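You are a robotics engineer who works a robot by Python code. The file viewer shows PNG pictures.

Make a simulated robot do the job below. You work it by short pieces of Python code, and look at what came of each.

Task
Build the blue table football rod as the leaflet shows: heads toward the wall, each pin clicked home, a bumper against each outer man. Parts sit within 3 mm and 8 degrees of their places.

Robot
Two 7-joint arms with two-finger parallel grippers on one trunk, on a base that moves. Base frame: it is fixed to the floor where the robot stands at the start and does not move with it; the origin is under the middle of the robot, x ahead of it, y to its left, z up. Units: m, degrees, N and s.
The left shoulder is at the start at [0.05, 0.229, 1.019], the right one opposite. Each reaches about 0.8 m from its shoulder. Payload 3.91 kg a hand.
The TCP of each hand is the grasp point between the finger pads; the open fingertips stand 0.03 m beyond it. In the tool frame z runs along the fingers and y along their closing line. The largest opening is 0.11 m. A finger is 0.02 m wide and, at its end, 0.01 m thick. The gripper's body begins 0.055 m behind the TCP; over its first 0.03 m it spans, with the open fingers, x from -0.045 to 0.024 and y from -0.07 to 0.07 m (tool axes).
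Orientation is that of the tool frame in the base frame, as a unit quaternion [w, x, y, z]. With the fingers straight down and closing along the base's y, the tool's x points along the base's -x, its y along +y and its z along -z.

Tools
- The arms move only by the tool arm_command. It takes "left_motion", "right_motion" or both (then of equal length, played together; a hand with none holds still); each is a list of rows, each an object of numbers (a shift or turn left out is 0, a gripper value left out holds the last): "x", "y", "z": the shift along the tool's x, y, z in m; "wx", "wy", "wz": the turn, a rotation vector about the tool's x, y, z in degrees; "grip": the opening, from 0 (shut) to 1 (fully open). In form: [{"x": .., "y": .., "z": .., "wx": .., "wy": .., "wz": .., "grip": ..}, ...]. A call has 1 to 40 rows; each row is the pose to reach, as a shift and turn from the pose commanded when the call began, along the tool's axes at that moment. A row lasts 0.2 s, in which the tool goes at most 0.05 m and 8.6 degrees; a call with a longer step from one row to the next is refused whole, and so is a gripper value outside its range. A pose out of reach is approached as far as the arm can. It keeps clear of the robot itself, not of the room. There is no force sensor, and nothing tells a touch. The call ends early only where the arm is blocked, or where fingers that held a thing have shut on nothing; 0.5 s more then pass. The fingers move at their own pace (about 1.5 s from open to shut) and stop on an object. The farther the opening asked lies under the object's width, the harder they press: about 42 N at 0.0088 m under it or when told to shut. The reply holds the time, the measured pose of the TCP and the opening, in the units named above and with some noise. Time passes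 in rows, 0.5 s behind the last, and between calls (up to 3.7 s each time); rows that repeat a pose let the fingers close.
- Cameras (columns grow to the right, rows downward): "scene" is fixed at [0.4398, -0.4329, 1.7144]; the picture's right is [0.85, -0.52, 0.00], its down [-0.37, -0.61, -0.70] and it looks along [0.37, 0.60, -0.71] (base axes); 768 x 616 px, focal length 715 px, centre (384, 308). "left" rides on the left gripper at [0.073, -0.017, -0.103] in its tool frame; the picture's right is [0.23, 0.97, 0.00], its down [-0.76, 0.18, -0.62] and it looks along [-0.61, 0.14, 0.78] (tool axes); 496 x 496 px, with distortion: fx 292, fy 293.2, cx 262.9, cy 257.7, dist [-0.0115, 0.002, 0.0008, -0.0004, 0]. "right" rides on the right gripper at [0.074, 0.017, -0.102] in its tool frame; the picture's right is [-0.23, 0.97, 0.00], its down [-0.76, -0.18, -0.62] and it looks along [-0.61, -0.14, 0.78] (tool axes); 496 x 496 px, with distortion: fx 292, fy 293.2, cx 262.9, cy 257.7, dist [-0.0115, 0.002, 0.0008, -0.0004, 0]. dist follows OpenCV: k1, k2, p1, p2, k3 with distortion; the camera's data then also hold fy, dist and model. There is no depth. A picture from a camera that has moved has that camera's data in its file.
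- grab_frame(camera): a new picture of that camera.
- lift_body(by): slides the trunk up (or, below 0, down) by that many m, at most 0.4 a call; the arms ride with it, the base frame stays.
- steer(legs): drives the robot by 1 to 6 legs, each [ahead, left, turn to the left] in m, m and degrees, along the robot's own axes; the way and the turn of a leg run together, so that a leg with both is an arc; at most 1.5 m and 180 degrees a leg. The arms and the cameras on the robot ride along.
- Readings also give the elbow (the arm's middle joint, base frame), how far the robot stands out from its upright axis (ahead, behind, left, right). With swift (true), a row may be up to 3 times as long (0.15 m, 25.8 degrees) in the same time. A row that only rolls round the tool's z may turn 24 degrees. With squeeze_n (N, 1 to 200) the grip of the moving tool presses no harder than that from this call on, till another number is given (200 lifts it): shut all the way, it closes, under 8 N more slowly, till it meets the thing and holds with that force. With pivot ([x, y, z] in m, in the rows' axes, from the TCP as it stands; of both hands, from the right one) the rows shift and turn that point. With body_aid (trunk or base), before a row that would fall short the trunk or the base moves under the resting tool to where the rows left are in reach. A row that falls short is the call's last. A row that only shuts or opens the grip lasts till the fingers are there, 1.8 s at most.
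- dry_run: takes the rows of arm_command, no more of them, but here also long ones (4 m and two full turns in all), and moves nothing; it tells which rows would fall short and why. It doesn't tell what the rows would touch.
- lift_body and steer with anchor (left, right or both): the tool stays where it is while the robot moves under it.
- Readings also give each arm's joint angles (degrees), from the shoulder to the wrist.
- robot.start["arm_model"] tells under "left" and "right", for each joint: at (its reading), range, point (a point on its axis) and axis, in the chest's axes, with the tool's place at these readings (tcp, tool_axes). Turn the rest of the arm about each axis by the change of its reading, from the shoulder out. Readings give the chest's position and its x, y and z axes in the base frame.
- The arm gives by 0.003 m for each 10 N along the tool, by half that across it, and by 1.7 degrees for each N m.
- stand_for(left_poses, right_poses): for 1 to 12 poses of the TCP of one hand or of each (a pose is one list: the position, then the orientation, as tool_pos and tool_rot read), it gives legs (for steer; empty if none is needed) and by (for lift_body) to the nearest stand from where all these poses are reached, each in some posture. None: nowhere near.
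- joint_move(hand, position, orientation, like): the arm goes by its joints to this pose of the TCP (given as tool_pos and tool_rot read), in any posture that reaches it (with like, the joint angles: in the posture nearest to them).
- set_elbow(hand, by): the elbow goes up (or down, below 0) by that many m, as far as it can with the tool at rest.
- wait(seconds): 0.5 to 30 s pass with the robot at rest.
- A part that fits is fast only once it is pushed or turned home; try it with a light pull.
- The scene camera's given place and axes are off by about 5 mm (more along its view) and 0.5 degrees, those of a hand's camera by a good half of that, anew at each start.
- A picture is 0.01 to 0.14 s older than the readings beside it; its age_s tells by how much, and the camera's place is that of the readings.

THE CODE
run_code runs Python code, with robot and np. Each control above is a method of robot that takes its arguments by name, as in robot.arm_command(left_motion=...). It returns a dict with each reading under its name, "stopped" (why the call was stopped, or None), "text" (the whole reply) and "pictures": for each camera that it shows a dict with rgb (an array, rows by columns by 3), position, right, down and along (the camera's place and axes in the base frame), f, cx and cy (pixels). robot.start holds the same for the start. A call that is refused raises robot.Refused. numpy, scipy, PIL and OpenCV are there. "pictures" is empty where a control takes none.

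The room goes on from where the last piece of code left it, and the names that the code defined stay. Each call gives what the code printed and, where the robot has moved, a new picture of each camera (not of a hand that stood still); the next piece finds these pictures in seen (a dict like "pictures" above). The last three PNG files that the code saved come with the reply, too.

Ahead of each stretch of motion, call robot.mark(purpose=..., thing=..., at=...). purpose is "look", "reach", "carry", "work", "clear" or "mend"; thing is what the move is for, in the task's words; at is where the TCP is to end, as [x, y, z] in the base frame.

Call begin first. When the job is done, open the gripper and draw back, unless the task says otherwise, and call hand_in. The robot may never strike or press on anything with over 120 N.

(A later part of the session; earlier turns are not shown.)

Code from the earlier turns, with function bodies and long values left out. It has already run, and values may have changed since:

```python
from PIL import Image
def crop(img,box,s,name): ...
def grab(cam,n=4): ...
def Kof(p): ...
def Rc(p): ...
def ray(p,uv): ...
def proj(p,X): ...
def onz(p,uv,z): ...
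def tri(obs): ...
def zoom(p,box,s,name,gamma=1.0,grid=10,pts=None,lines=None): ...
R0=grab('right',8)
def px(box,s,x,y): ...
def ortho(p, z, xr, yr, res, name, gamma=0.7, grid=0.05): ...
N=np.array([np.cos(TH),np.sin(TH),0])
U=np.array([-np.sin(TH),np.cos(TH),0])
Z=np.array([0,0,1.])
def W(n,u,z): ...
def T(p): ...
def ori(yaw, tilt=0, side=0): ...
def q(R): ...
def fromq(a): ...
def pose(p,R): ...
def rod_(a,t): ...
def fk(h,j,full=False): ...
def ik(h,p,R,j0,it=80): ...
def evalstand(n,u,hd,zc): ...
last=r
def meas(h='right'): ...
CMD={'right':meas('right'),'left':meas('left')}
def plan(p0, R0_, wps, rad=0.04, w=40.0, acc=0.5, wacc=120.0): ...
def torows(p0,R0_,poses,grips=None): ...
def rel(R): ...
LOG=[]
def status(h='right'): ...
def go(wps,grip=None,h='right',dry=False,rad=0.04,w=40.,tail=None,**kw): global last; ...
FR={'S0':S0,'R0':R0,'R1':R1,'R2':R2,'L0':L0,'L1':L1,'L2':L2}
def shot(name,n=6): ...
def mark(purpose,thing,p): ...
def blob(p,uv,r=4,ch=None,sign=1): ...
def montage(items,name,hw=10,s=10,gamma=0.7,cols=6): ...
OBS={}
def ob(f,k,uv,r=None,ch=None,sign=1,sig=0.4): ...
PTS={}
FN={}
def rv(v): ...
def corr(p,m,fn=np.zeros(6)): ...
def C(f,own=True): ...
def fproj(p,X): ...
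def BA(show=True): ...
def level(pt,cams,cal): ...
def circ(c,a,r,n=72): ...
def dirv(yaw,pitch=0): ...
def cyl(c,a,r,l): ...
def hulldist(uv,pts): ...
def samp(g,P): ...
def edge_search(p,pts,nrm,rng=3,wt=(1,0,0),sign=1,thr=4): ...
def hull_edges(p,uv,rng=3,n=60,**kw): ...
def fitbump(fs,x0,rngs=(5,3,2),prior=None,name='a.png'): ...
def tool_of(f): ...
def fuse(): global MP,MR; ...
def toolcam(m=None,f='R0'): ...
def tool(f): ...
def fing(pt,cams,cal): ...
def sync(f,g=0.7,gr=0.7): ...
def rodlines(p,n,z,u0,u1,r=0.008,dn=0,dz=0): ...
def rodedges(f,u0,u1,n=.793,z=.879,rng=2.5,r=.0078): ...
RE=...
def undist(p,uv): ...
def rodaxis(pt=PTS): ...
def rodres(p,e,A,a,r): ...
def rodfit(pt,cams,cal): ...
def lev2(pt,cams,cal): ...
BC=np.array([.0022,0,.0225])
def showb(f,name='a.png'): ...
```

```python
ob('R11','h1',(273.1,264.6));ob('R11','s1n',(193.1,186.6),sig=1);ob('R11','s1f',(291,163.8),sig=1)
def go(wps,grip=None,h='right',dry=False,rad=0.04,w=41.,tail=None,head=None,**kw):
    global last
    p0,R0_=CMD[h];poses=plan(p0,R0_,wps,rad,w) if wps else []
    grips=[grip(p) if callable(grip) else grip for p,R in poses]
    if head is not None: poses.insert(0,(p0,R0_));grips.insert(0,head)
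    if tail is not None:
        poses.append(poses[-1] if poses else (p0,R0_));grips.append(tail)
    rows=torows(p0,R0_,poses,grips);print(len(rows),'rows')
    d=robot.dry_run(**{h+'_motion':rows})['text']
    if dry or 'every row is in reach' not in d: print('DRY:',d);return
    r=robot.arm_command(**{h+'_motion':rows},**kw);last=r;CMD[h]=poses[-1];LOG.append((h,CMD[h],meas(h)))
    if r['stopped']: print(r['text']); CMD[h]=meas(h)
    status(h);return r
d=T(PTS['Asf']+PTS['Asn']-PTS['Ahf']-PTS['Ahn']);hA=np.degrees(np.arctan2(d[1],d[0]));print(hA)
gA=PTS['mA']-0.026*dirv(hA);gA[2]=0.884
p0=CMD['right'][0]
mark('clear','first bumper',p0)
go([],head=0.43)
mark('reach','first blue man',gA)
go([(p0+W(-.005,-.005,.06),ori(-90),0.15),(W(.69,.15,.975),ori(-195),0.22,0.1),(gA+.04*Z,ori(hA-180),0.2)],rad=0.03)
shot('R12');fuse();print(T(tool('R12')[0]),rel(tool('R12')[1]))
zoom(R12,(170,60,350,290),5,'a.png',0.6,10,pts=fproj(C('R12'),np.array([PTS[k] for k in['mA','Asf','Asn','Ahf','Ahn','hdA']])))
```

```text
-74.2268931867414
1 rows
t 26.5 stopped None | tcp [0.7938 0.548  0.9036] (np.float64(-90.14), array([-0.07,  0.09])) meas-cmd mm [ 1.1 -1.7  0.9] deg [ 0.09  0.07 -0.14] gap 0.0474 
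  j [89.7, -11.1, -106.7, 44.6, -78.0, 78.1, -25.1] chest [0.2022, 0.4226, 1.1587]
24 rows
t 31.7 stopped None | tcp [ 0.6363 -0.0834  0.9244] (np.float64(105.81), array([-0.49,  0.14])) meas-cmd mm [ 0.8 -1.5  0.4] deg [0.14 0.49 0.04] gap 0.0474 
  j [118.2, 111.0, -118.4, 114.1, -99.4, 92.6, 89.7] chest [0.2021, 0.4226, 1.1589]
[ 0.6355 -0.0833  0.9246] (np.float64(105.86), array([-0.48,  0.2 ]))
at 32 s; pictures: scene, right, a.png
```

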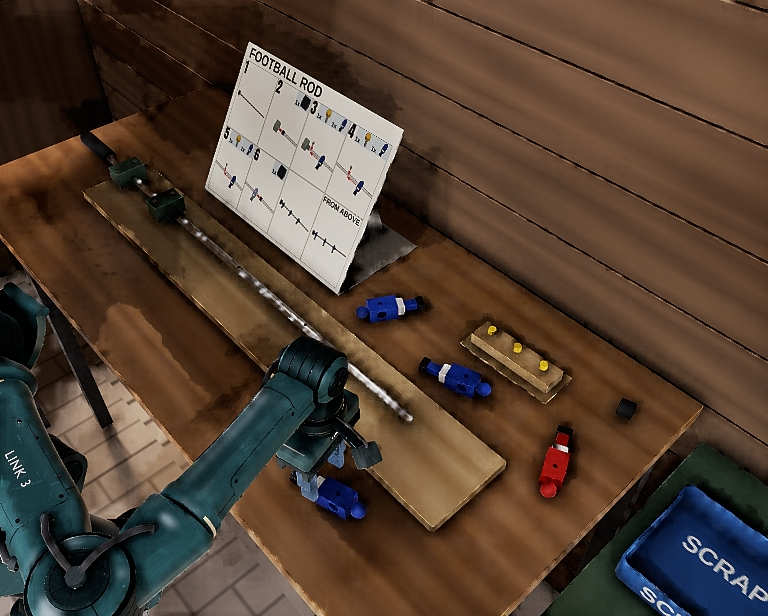

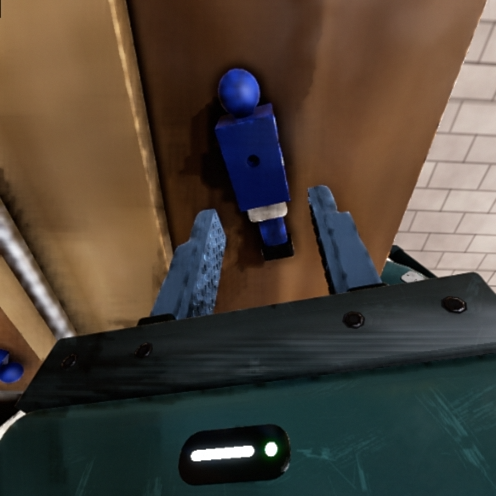

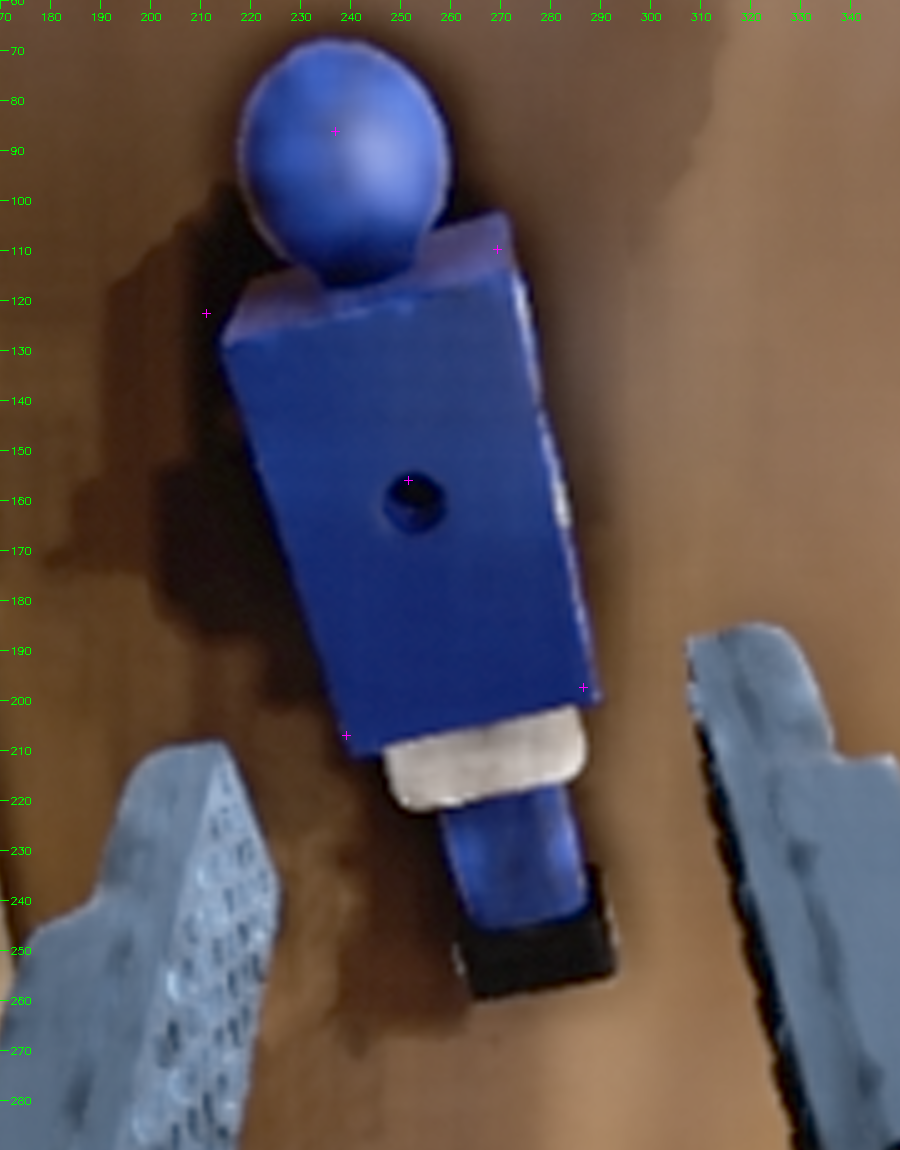

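```python
ob('R12','mA',(252.9,160.4));ob('R12','Asf',(214.3,128.4),sig=.8);ob('R12','Asn',(273.3,114.2),sig=.8);ob('R12','Ahf',(240.2,211.7),sig=.8);ob('R12','Ahn',(290,199.9),sig=.8);ob('R12','hdA',(238.8,91.2),sig=.8)
for k in ['Asf','Asn','Ahf','Ahn']:
    for f in FR:
        if (f,k) in OBS: OBS[f,k]=(OBS[f,k][0],1.0)
ob('R12','hdC',(11,372),sig=2)
BA()
print({f:np.round(np.r_[v[:3]*1e3,np.degrees(v[3:])],2).tolist() for f,v in FN.items()})
print(T(tool('R12')[0]),rel(tool('R12')[1]),toolcam()['position'])
zt=PTS['mA'][2]
for uv in[(214.3,128.4),(273.3,114.2),(240.2,211.7),(290,199.9),(246.7,161.5),(259,159)]:
    d=onz(C('R12'),uv,zt)-PTS['mA'];print(np.round([d@dirv(hA),d@dirv(hA+90)],4))
for zz in[.848,.849,.850]:
  for uv in[(220.5,116),(271,102.2)]:
    d=onz(C('R12'),uv,zz)-PTS['mA'];print(zz,np.round([d@dirv(hA),d@dirv(hA+90)],4))
def manlines(c,R,w=.015,t=.013,a=.02,b=.029,rb=.0075):
    # c bore centre; R columns: head dir, side, up
    M=R;P=lambda *v:c+M@np.array(v);L=[]
    for z in(t,-t): L.append(np.array([P(a,w,z),P(a,-w,z),P(-b,-w,z),P(-b,w,z),P(a,w,z)]))
    for x in(a,-b):
        for y in(w,-w): L.append(np.array([P(x,y,t),P(x,y,-t)]))
    L+=[circ(P(0,0,t),M[:,2],.0032)]+[circ(P(0,y,0),M[:,1],rb) for y in(w,-w)]
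    return L
def Rman(h): return np.array([dirv(h),dirv(h+90),Z]).T
mlA=manlines(PTS['mA']-.013*Z,Rman(hA));mlB=manlines(PTS['mB']-.013*Z,Rman(-73))
Image.fromarray(np.hstack([zoom(R7,(0,160,100,310),7,None,0.5,10,lines=[fproj(C('R7'),l) for l in mlA]),zoom(R8,(410,90,496,240),7,None,0.6,10,lines=[fproj(C('R8'),l) for l in mlB])])).save('a.png')
zoom(R0,(325,220,395,275),14,'b.png',0.6,10,lines=[fproj(C('R0'),l) for l in mlA])
shot('S1');p,R=tool('R12')
zoom(S1,(270,390,410,530),7,'c.png',0.6,10,pts=fproj(C('S1'),p+R.apply([[x,.017,-.105] for x in[.074,.1,.12]])))
o,d=ray(C('S0'),(403.8,130.7));print('leaflet top',T(o+d*((.1982-o@U)/(d@U))))
```

```text
cost 178.1 dof 501
S [ 1.9 -2.2  8.9] [ 0.34  0.14 -0.13] sd [2.3 3.4 2.5] [0.17 0.11 0.1 ]
R [-0.4 -0.2 -4.4] [ 0.04 -0.07  0.18] sd [0.3 0.4 0.8] [0.11 0.09 0.07]
L [-1.1  1.8 -0.4] [-0.28 -0.13 -0.13] sd [1.9 2.  2.2] [0.22 0.21 0.2 ]
h1 [0.7928 0.5252 0.8877] [0.4 0.5 0.9] {}
h2 [0.7929 0.34   0.8877] [0.3 0.4 0.9] {}
h3 [0.7931 0.1548 0.8879] [0.3 0.4 0.8] {}
s1n [0.7736 0.5836 0.9038] [0.5 0.6 1. ] {}
s1f [0.8116 0.5837 0.9038] [0.5 0.6 1. ] {}
s2n [0.7732 0.7302 0.9038] [0.7 0.9 1. ] {}
s2f [0.8116 0.7298 0.9037] [0.7 0.9 1. ] {}
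mA [ 0.6424 -0.1061  0.8764] [0.4 0.4 0.8] {}
mB [ 0.9119 -0.0827  0.8763] [0.6 0.6 0.8] {}
hdC [0.8939 0.1342 0.8631] [0.7 0.6 1.2] {}
hdA [ 0.6506 -0.1361  0.8633] [0.4 0.5 1. ] {}
bc1 [ 0.7048 -0.2183  0.866 ] [1.7 1.3 3. ] {}
bc2 [0.7028 0.7609 0.8652] [1.3 1.9 2.7] {}
lf1 [0.8963 0.6231 0.851 ] [1.6 1.5 2.2] {}
lf2 [0.8964 0.1989 0.8518] [1.5 1.5 2.3] {}
pa [ 1.0065 -0.0506  0.8833] [1.  0.8 1.2] {}
pb [ 1.0074 -0.1015  0.8827] [1.  0.8 1.2] {}
Asf [ 0.6623 -0.1215  0.8763] [0.5 0.5 0.9] {}
Asn [ 0.6335 -0.1291  0.8764] [0.5 0.5 0.9] {'S0': [-0.1, 1.8]}
Ahf [ 0.6494 -0.0753  0.8764] [0.6 0.6 0.8] {}
Ahn [ 0.6208 -0.0835  0.8763] [0.6 0.7 0.9] {'S0': [-0.8, 0.9]}
_f [0.0098 0.0007 0.0301] [0.2 0.2 0.5]
_rod [0.7931 0.8811 0.0068] [0.3 0.8 0. ]
_rodd [-0.0004 -0.0005  0.    ] [0.8 0.8 1. ]
{'L1': [0.05, -0.07, 0.07, -0.02, -0.03, 0.0], 'L2': [0.01, 0.06, -0.02, 0.02, -0.0, -0.0], 'R0': [-0.03, -0.07, -0.06, -0.01, 0.03, -0.02], 'R1': [0.05, 0.22, 0.03, 0.06, 0.01, 0.07], 'R2': [-0.25, 0.05, 0.22, -0.07, -0.01, 0.04], 'R3': [0.1, 0.18, 0.19, 0.07, -0.05, -0.01], 'R4': [0.19, 0.07, 0.03, 0.0, -0.02, 0.03], 'R6': [-0.19, 0.46, -0.09, 0.02, 0.05, -0.05], 'R10': [-0.06, -0.26, 0.45, -0.04, 0.01, -0.02], 'R7': [-0.01, 0.06, -0.04, -0.02, 0.05, -0.02], 'R8': [-0.22, -0.27, -0.48, 0.03, -0.04, 0.05], 'R9': [-0.41, 0.13, -0.11, 0.0, 0.04, -0.06], 'R11': [0.34, -0.06, -0.01, -0.01, -0.03, 0.02], 'R12': [0.41, -0.51, -0.19, -0.05, -0.05, -0.02]}
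[ 0.636  -0.084   0.9243] (np.float64(105.84), array([-0.44,  0.14])) [ 0.0766  0.0174 -0.1056]
[0.02   0.0148]
[ 0.0196 -0.0151]
[-0.0282  0.0152]
[-0.0275 -0.0151]
[0.0002 0.0035]
[-0.0001 -0.0032]
0.848 [0.0193 0.0149]
0.848 [ 0.0196 -0.0149]
0.849 [0.0195 0.0148]
0.849 [ 0.0198 -0.0149]
0.85 [0.0197 0.0146]
0.85 [ 0.02   -0.0149]
leaflet top [1.0433 0.1982 1.1148]
at 32 s; pictures: a.png, b.png, c.png
```

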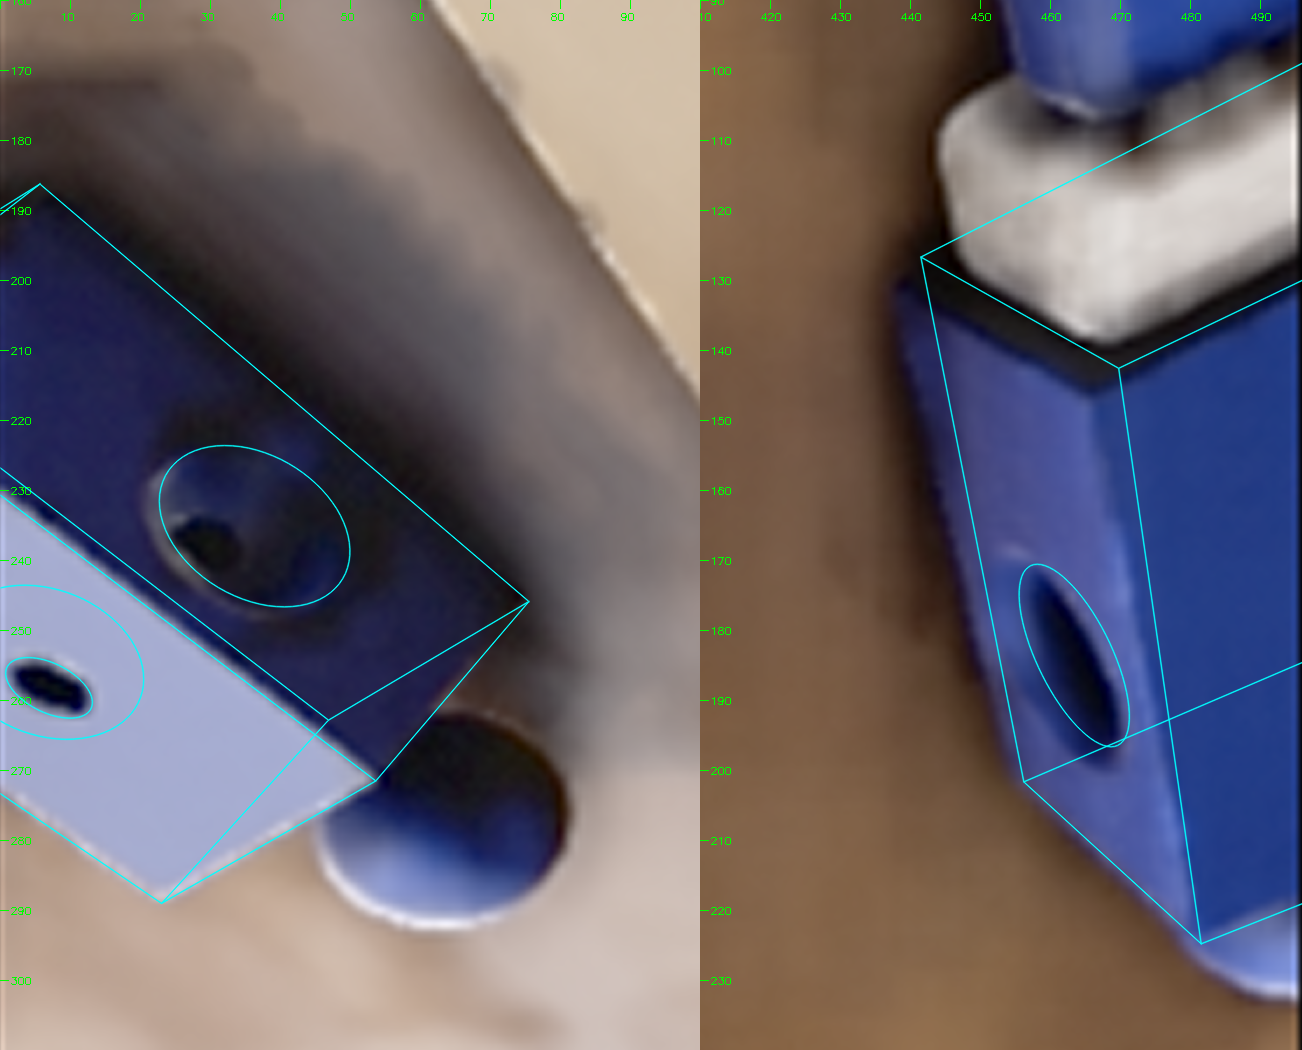

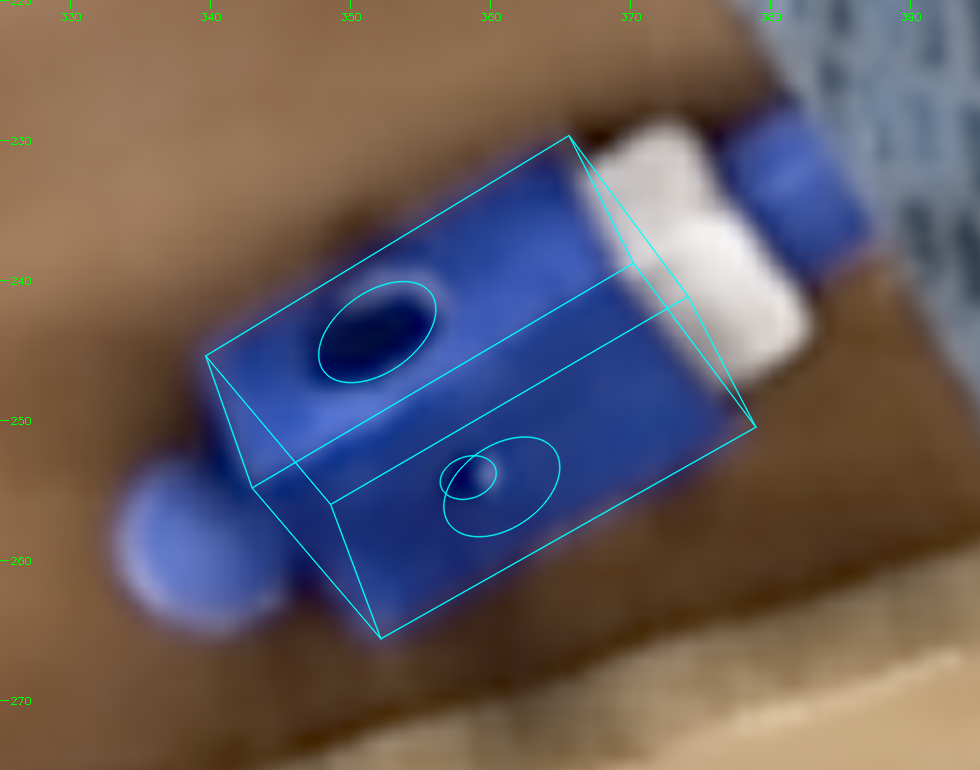

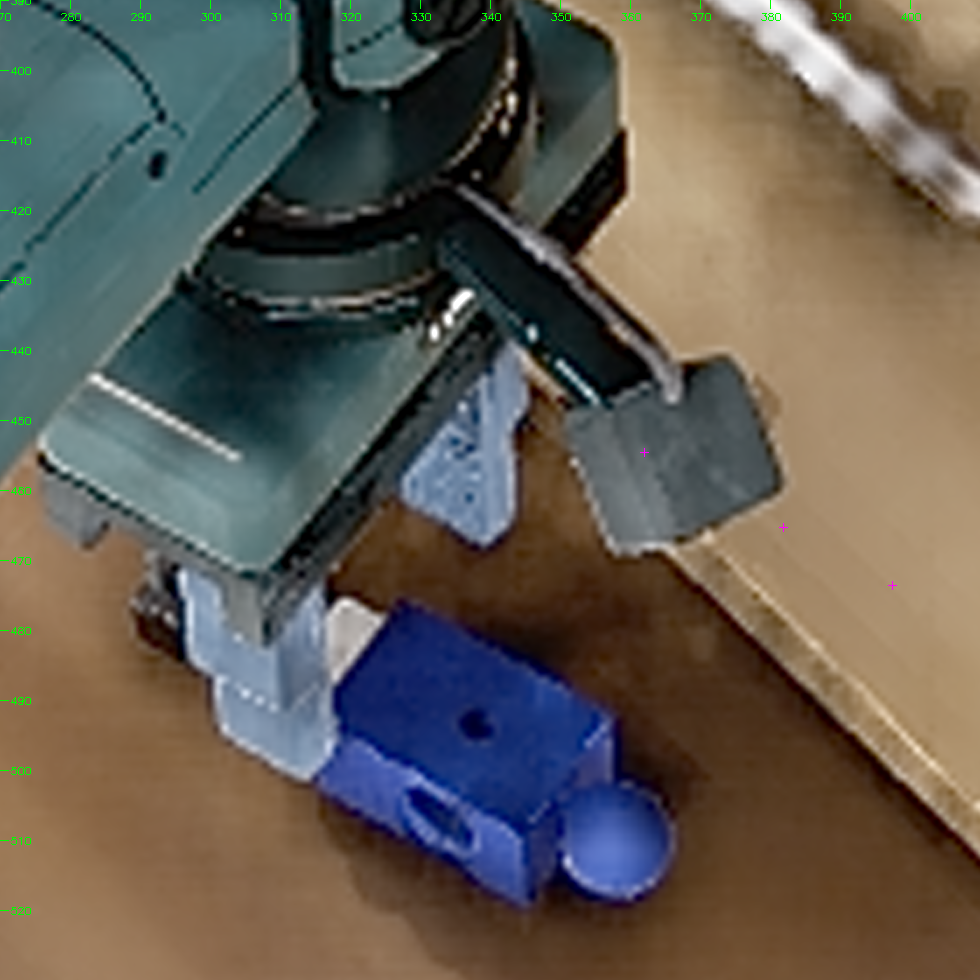

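```python
sync('R12',0.5,0.3)
hA=-73.7
gA=PTS['mA']-0.026*dirv(hA);gA[2]=0.8845
mark('reach','first blue man',gA)
go([(gA,ori(hA-180),0.08)],tail=0.0)
shot('R13');fuse();print(T(tool('R13')[0]),rel(tool('R13')[1]))
def manlines_t(c,b=.028): return manlines(np.array(c),np.diag([1.,-1,-1]),b=b)
p,R=tool('R13');MC=R.inv().apply(PTS['mA']-.013*Z-p);print(MC);MC[1]=0
zoom(R13,(170,20,350,290),4.5,'a.png',0.6,10,lines=[fproj(toolcam(),l) for l in manlines_t(MC)])
```

```text
sync mm [ 0.5 -2.1  0.3] deg [0.14 0.44 0.07]
5 rows
t 33.5 stopped None | tcp [ 0.6354 -0.0813  0.8857] (np.float64(106.38), array([-0.07, -0.25])) meas-cmd mm [ 0.3 -0.1  1.2] deg [-0.25  0.07  0.08] gap 0.0291 
  j [115.1, 110.2, -123.8, 113.5, -102.0, 84.4, 90.2] chest [0.2021, 0.4226, 1.1589]
[ 0.6352 -0.0812  0.8856] (np.float64(106.39), array([-0.11, -0.25]))
[0.0259 0.     0.0223]
at 34 s; pictures: scene, right, a.png
```

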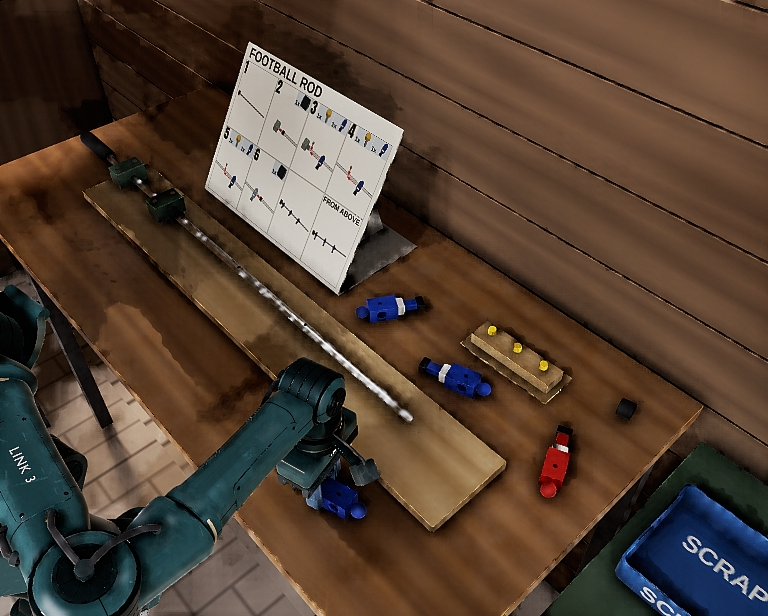

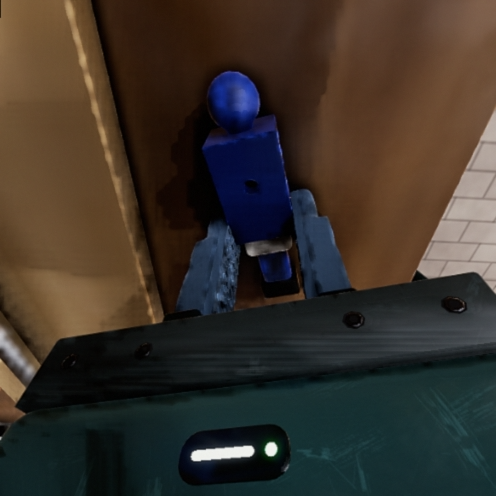

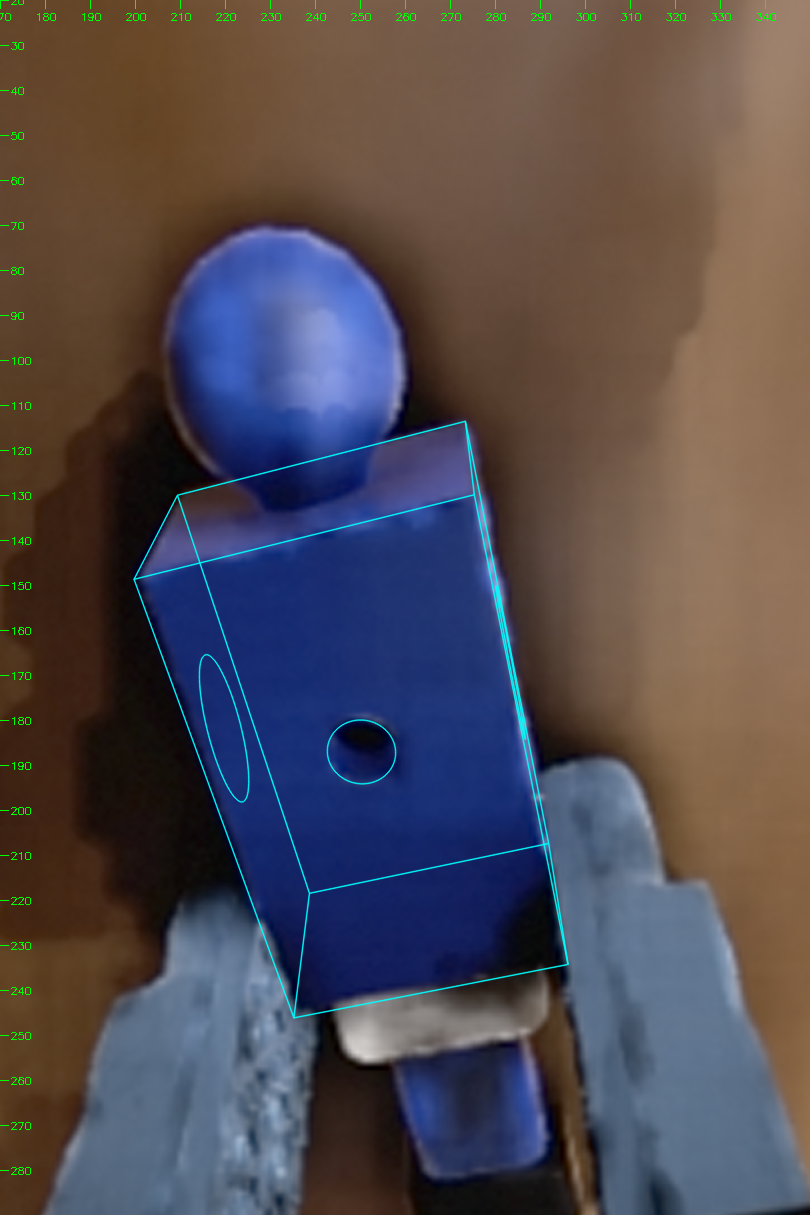

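```python
RN,RZ=PTS['_rod'][:2]
pt=W(RN-MC[0],-.116,RZ+MC[2])
mark('carry','first blue man',pt)
p0=CMD['right'][0]
go([(p0+W(.005,-.003,.048),ori(112),0.15),(pt+W(-.003,-.002,.03),ori(178),0.2),(pt,ori(180),0.06)],rad=0.025)
shot('R14');fuse();print(T(tool('R14')[0]),rel(tool('R14')[1]))
def manedges(p,c,M,rng,segs=None):
    P=lambda *v:c+M@np.array(v);out=[]
    segs=segs or [((.018,.015,.013),(-.012,.015,.013)),((.018,-.015,.013),(-.012,-.015,.013)),((-.028,.010,.013),(-.028,-.010,.013)),((.02,.014,.013),(.02,-.014,.013))]
    cc=fproj(p,P(0,0,.013))[0]
    for i,(a,b) in enumerate(segs):
        uv=fproj(p,np.linspace(P(*a),P(*b),16));tg=uv[-1]-uv[0];nr=np.array([tg[1],-tg[0]])/np.linalg.norm(tg);nr*=np.sign((uv[8]-cc)@nr)
        out.append((a,b,edge_search(p,uv,np.tile(nr,(16,1)),rng,wt=(1,0,-.5) if i<2 else (1,0,0),sign=1,thr=2)))
    return out
def holeedge(p,c,a,r,rng=2.5,wt=(0,0,1),thr=2):
    uv=fproj(p,circ(c,a,r,36)[:-1]);nr=uv-uv.mean(0);nr/=np.linalg.norm(nr,axis=1)[:,None];return edge_search(p,uv,nr,rng,wt=wt,sign=1,thr=thr)
zoom(R14,(0,20,350,290),3.6,'a.png',0.6,10,lines=[fproj(toolcam(),l) for l in manlines_t(MC)]+rodlines(C('R14'),RN,RZ,-.088,0.05,.0068))
zoom(R14,(190,105,305,255),8,'b.png',0.5,10)
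```

```text
14 rows
t 36.7 stopped None | tcp [ 0.7667 -0.114   0.9041] (np.float64(179.68), array([-0.11,  0.01])) meas-cmd mm [-0.5  2.   0.7] deg [ 0.01  0.11 -0.32] gap 0.0291 
  j [106.8, 83.3, -121.1, 81.4, -85.8, 76.3, 7.5] chest [0.2011, 0.4218, 1.1608]
[ 0.7667 -0.1149  0.9037] (np.float64(179.69), array([-0.22, -0.02]))
at 37 s; pictures: scene, right, a.png, b.png
```

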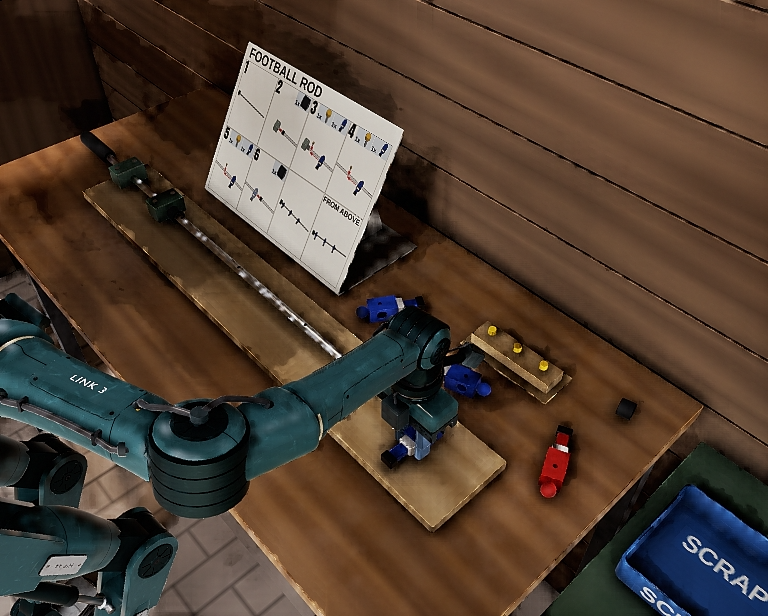

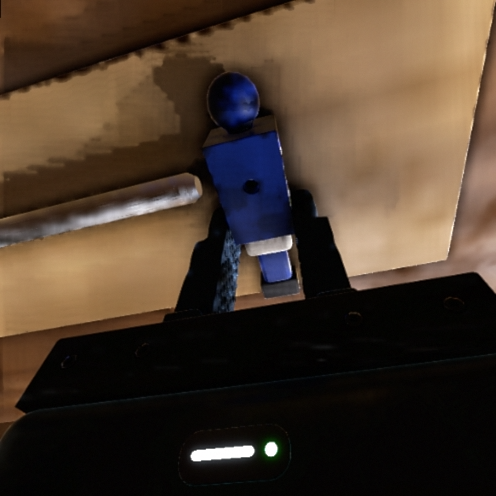

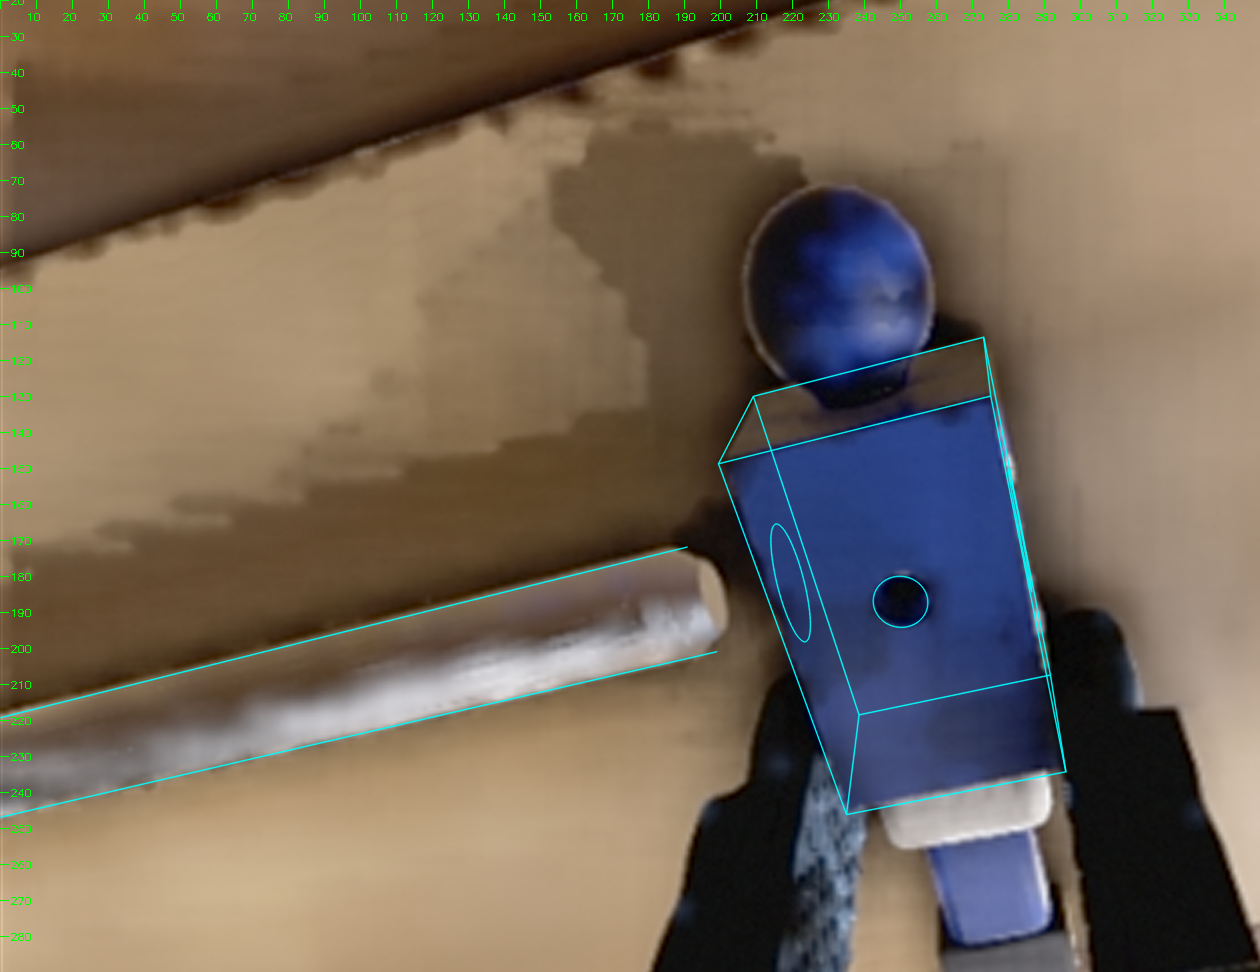

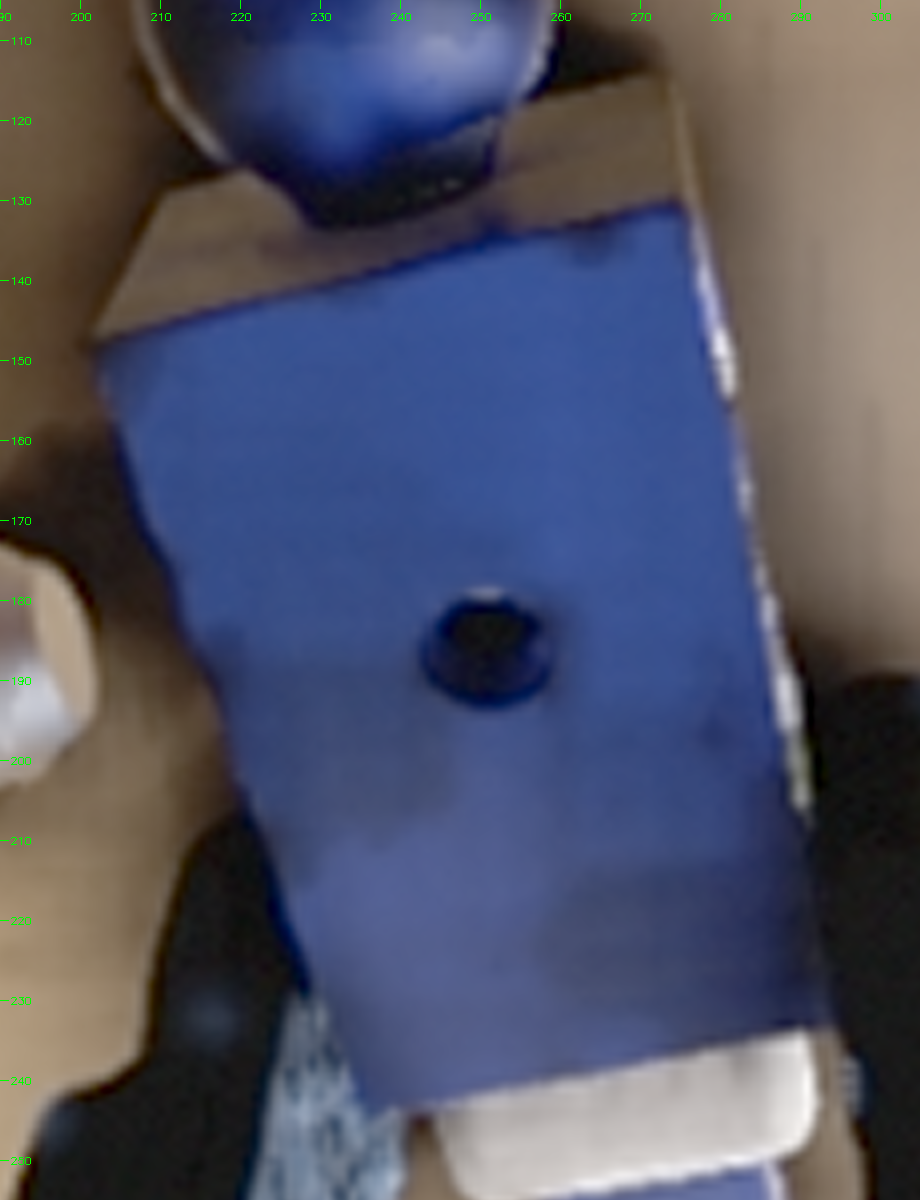

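```python
tc=toolcam();o,d=ray(tc,(250.8,186.1));hp=o+d*((MC[2]-.013-o[2])/d[2]);print(hp);MC=np.array([hp[0],hp[1],MC[2]])
pt=W(RN-MC[0]+.0003,-.068,RZ+MC[2]-.0002)
mark('work','first blue man',pt)
go([(pt,ori(180.1),0.035)])
shot('R15');fuse();print(T(tool('R15')[0]),rel(tool('R15')[1]))
def showm(f,name='a.png'):
    u=T(tool(f)[0])[1];zoom(FR[f],(60,50,410,300),3.6,name,0.6,10,lines=[fproj(toolcam(),l) for l in manlines_t(MC)]+rodlines(C(f),RN,RZ,max(u-.1,-.088),u+.1,.0068),pts=fproj(C(f),np.array([PTS[k] for k in['h1','h2','h3'] if abs(T(PTS[k])[1]-u)<.15]+[W(RN,u,RZ)])))
showm('R15')
```

```text
[0.0263 0.0004 0.0093]
8 rows
t 38.6 stopped None | tcp [ 0.768  -0.0666  0.9043] (np.float64(179.57), array([-0.01, -0.11])) meas-cmd mm [1.  1.4 1.1] deg [-0.11  0.01 -0.53] gap 0.0291 
  j [105.8, 81.9, -120.0, 89.0, -87.6, 75.8, 16.8] chest [0.2007, 0.4219, 1.1608]
[ 0.7682 -0.0668  0.904 ] (np.float64(179.58), array([-0.01, -0.13]))
at 39 s; pictures: scene, right, a.png
```

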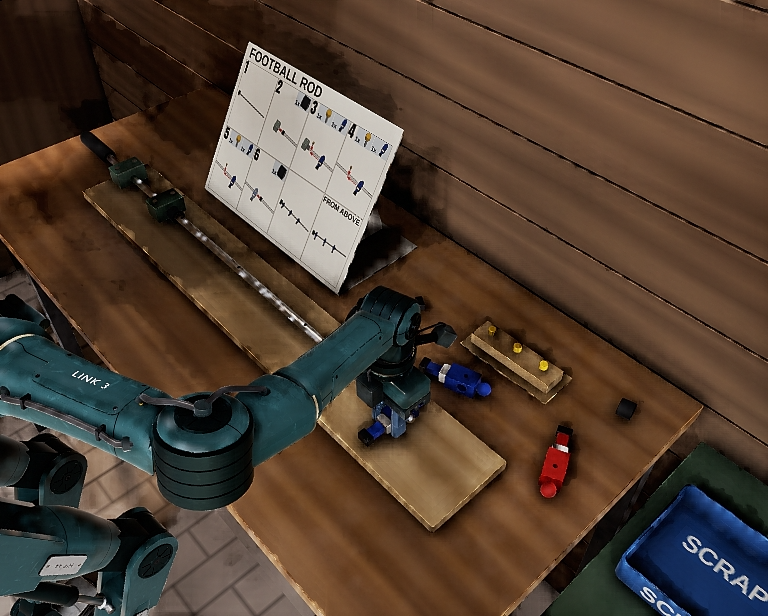

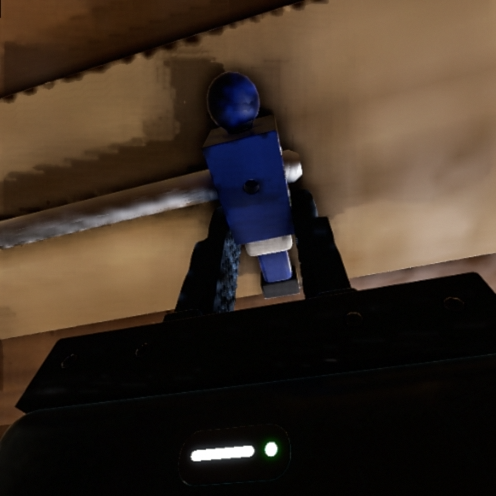

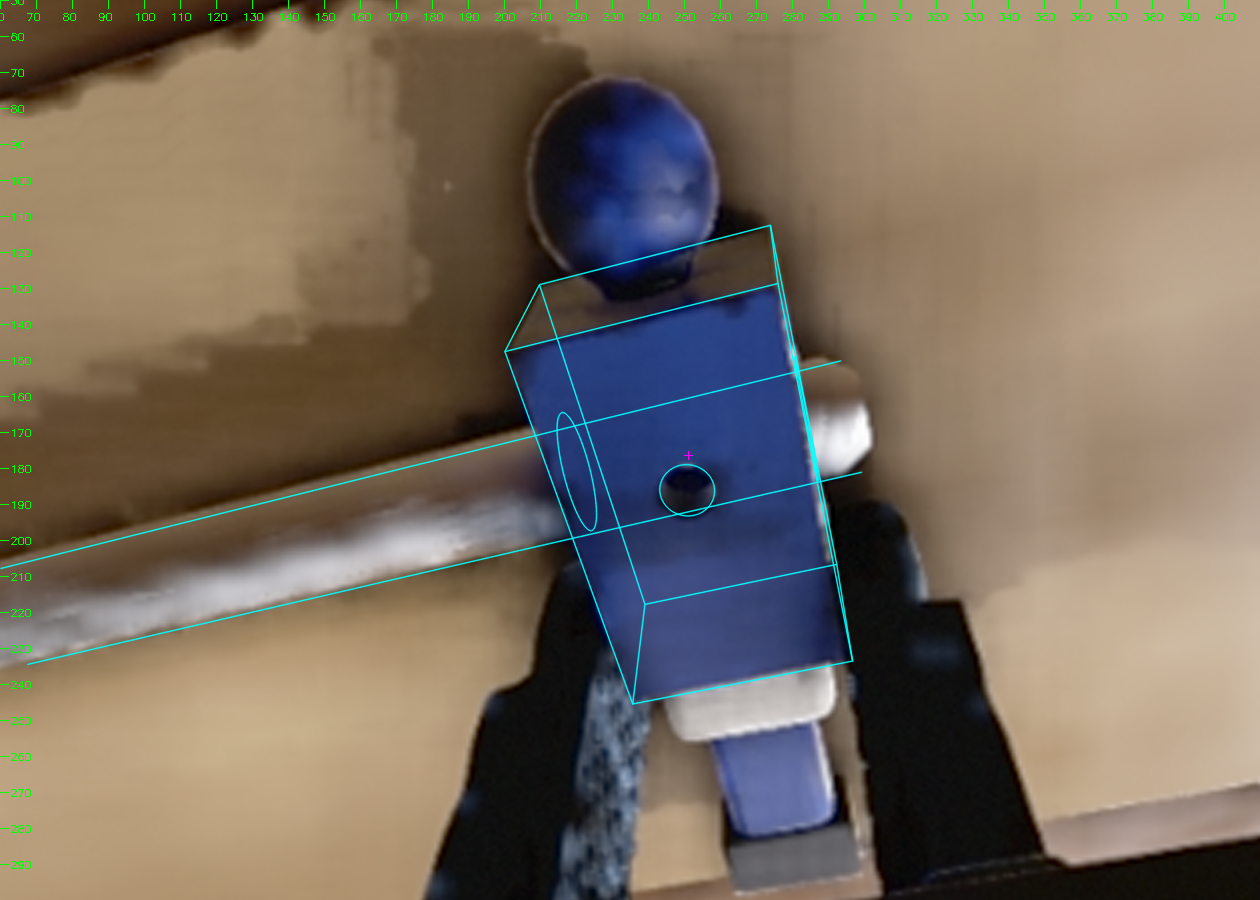

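```python
mark('work','first blue man',W(RN-MC[0],.525,RZ+MC[2]))
go([(W(RN-MC[0]-.0002,.115,RZ+MC[2]-.0003),ori(180.3),0.10)])
shot('R16');fuse()
if np.linalg.norm(meas()[0]-CMD['right'][0])<0.004 and not last['stopped']:
    go([(W(RN-MC[0]-.0004,.487,RZ+MC[2]-.0003),ori(180.3),0.13)])
    shot('R17');fuse();print(T(tool('R17')[0]),rel(tool('R17')[1]));showm('R17','b.png')
showm('R16')
```

```text
11 rows
t 41.2 stopped None | tcp [0.7664 0.1154 0.9046] (np.float64(-179.85), array([ 0.33, -0.15])) meas-cmd mm [-0.2  0.4  1.5] deg [-0.15 -0.33 -0.15] gap 0.0291 
  j [105.6, 64.3, -121.8, 104.6, -88.1, 71.2, 48.2] chest [0.201, 0.4221, 1.1584]
16 rows
t 44.8 stopped None | tcp [0.7673 0.4868 0.9048] (np.float64(-179.85), array([-0.01, -0.11])) meas-cmd mm [ 0.9 -0.2  1.7] deg [-0.11  0.01 -0.15] gap 0.0291 
  j [94.7, 3.5, -110.0, 71.0, -78.8, 73.2, 75.1] chest [0.2013, 0.4219, 1.1585]
[0.7667 0.4869 0.905 ] (np.float64(-179.87), array([-0.04, -0.13]))
at 45 s; pictures: scene, right, b.png, a.png
```

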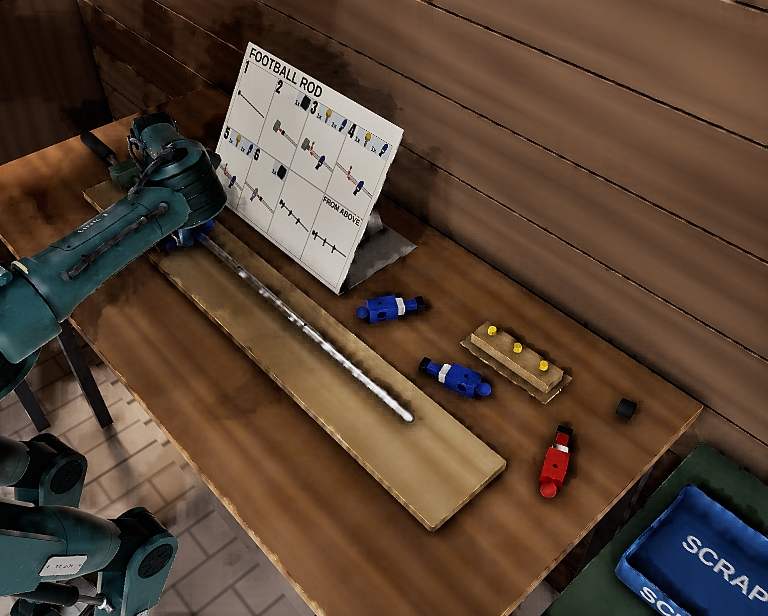

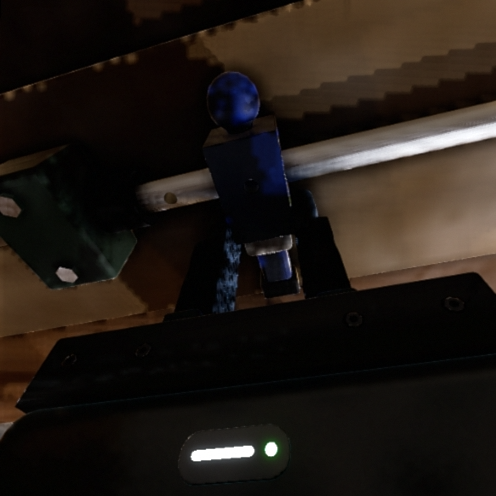

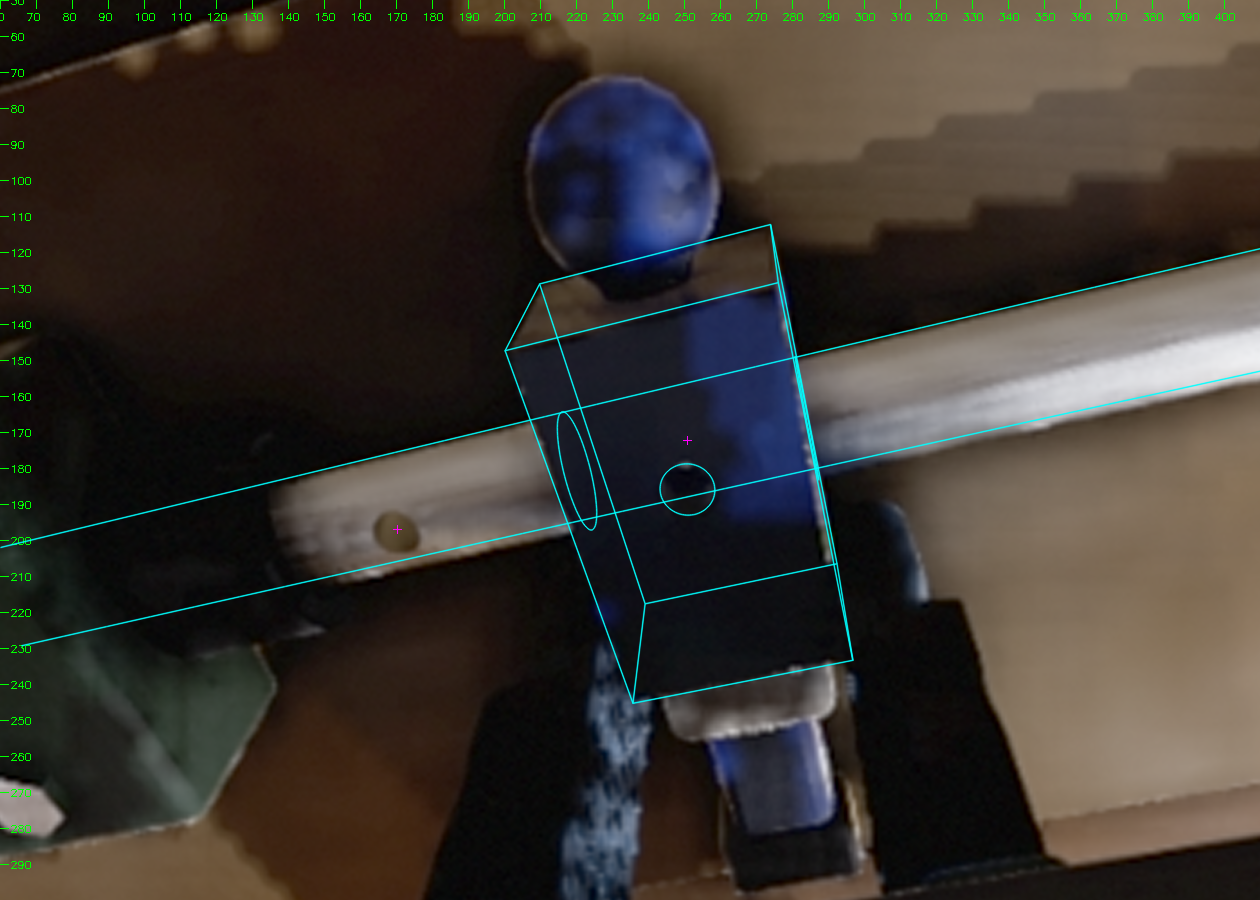

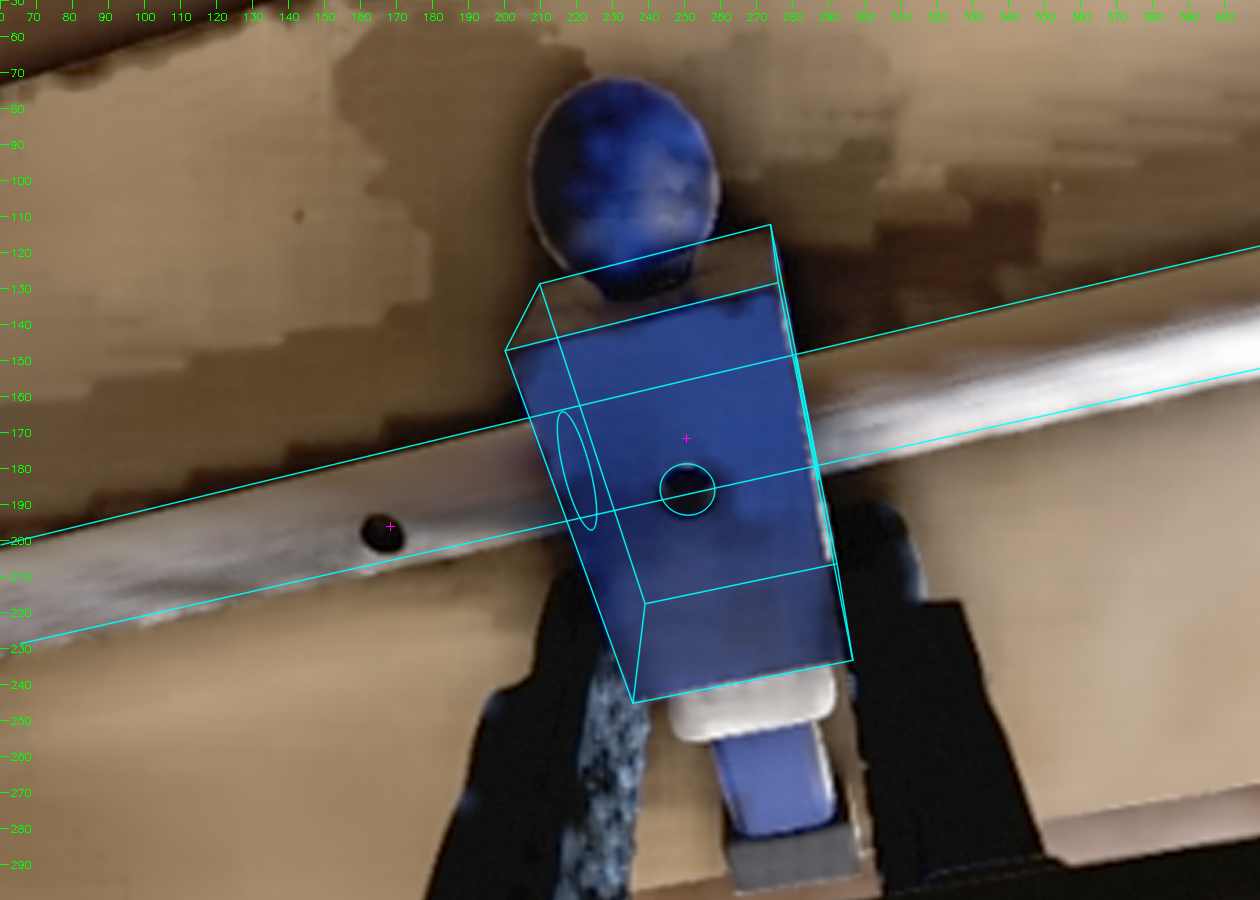

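```python
ob('R17','h1',(169.9,197.7));ob('R16','h3',(166.1,198.0))
def rodedges2(f,u0,u1,rng=3): return rodedges(f,u0,u1,n=PTS['_rod'][0],z=PTS['_rod'][1],r=.0068,rng=rng)
RE['R14']=rodedges2('R14',-.08,0);RE['R16']=rodedges2('R16',.02,.085);RE['R17']=rodedges2('R17',.39,.46)
print(ob('R17','s1n',(66,275),17,0,-1,sig=.7))
BA(['h1','h2','h3','s1n','s1f','_rod','mA'])
def on_tool_z(uv,z): o,d=ray(toolcam(),uv);return o+d*((z-o[2])/d[2])
p,R=tool('R17');hp=on_tool_z((250.8,186.1),MC[2]-.013);mh=p+R.apply(hp);h=onz(C('R17'),(169.9,197.7),PTS['h1'][2])
print('man hole',T(mh),'rod hole',T(h));du=T(h-mh)[1];print(du)
pt=CMD['right'][0]+du*U+0.0002*N
mark('work','first blue man',pt)
go([(pt,ori(180.2),0.04)])
shot('R18');fuse();print(T(tool('R18')[0]),rel(tool('R18')[1]));showm('R18','b.png')
montage([(f,k,fproj(C(f),PTS[k])[0]) for f in['R17','R18'] for k in['s1n','s1f']],'a.png',hw=20,s=12,cols=2)
```

```text
(np.float64(66.1), np.float64(274.48))
cost 194.6 dof 687
S [ 2.  -2.   8.6] [ 0.37  0.14 -0.13] sd [2.2 3.4 2.4] [0.17 0.11 0.1 ]
R [-0.5 -0.2 -4.7] [ 0.03 -0.04  0.15] sd [0.3 0.4 0.7] [0.1  0.08 0.06]
L [-1.   2.  -0.6] [-0.3  -0.11 -0.15] sd [1.9 2.  2.1] [0.22 0.21 0.2 ]
h1 [0.7927 0.5253 0.8881] [0.3 0.4 0.7] {}
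h2 [0.7929 0.3403 0.8882] [0.3 0.3 0.7] {}
h3 [0.7932 0.1552 0.8884] [0.2 0.4 0.7] {}
s1n [0.7735 0.5839 0.9045] [0.4 0.5 0.8] {}
s1f [0.8115 0.584  0.9045] [0.5 0.5 0.8] {}
mA [ 0.6425 -0.106   0.8765] [0.4 0.3 0.8] {}
_rod [0.7931 0.8815 0.0068] [0.2 0.7 0. ]
man hole [0.793  0.4866 0.8953] rod hole [0.7929 0.5253 0.8881]
0.03870800932515992
6 rows
t 46.3 stopped None | tcp [0.767  0.5253 0.9026] (np.float64(-179.85), array([ 0.09, -0.24])) meas-cmd mm [ 0.4 -0.4 -0.5] deg [-0.24 -0.09 -0.05] gap 0.0291 
  j [92.9, -4.1, -109.0, 61.0, -78.0, 74.9, 73.1] chest [0.2008, 0.4217, 1.1585]
[0.767  0.5256 0.9026] (np.float64(-179.83), array([ 0.13, -0.21]))
at 46 s; pictures: scene, right, b.png, a.png
```

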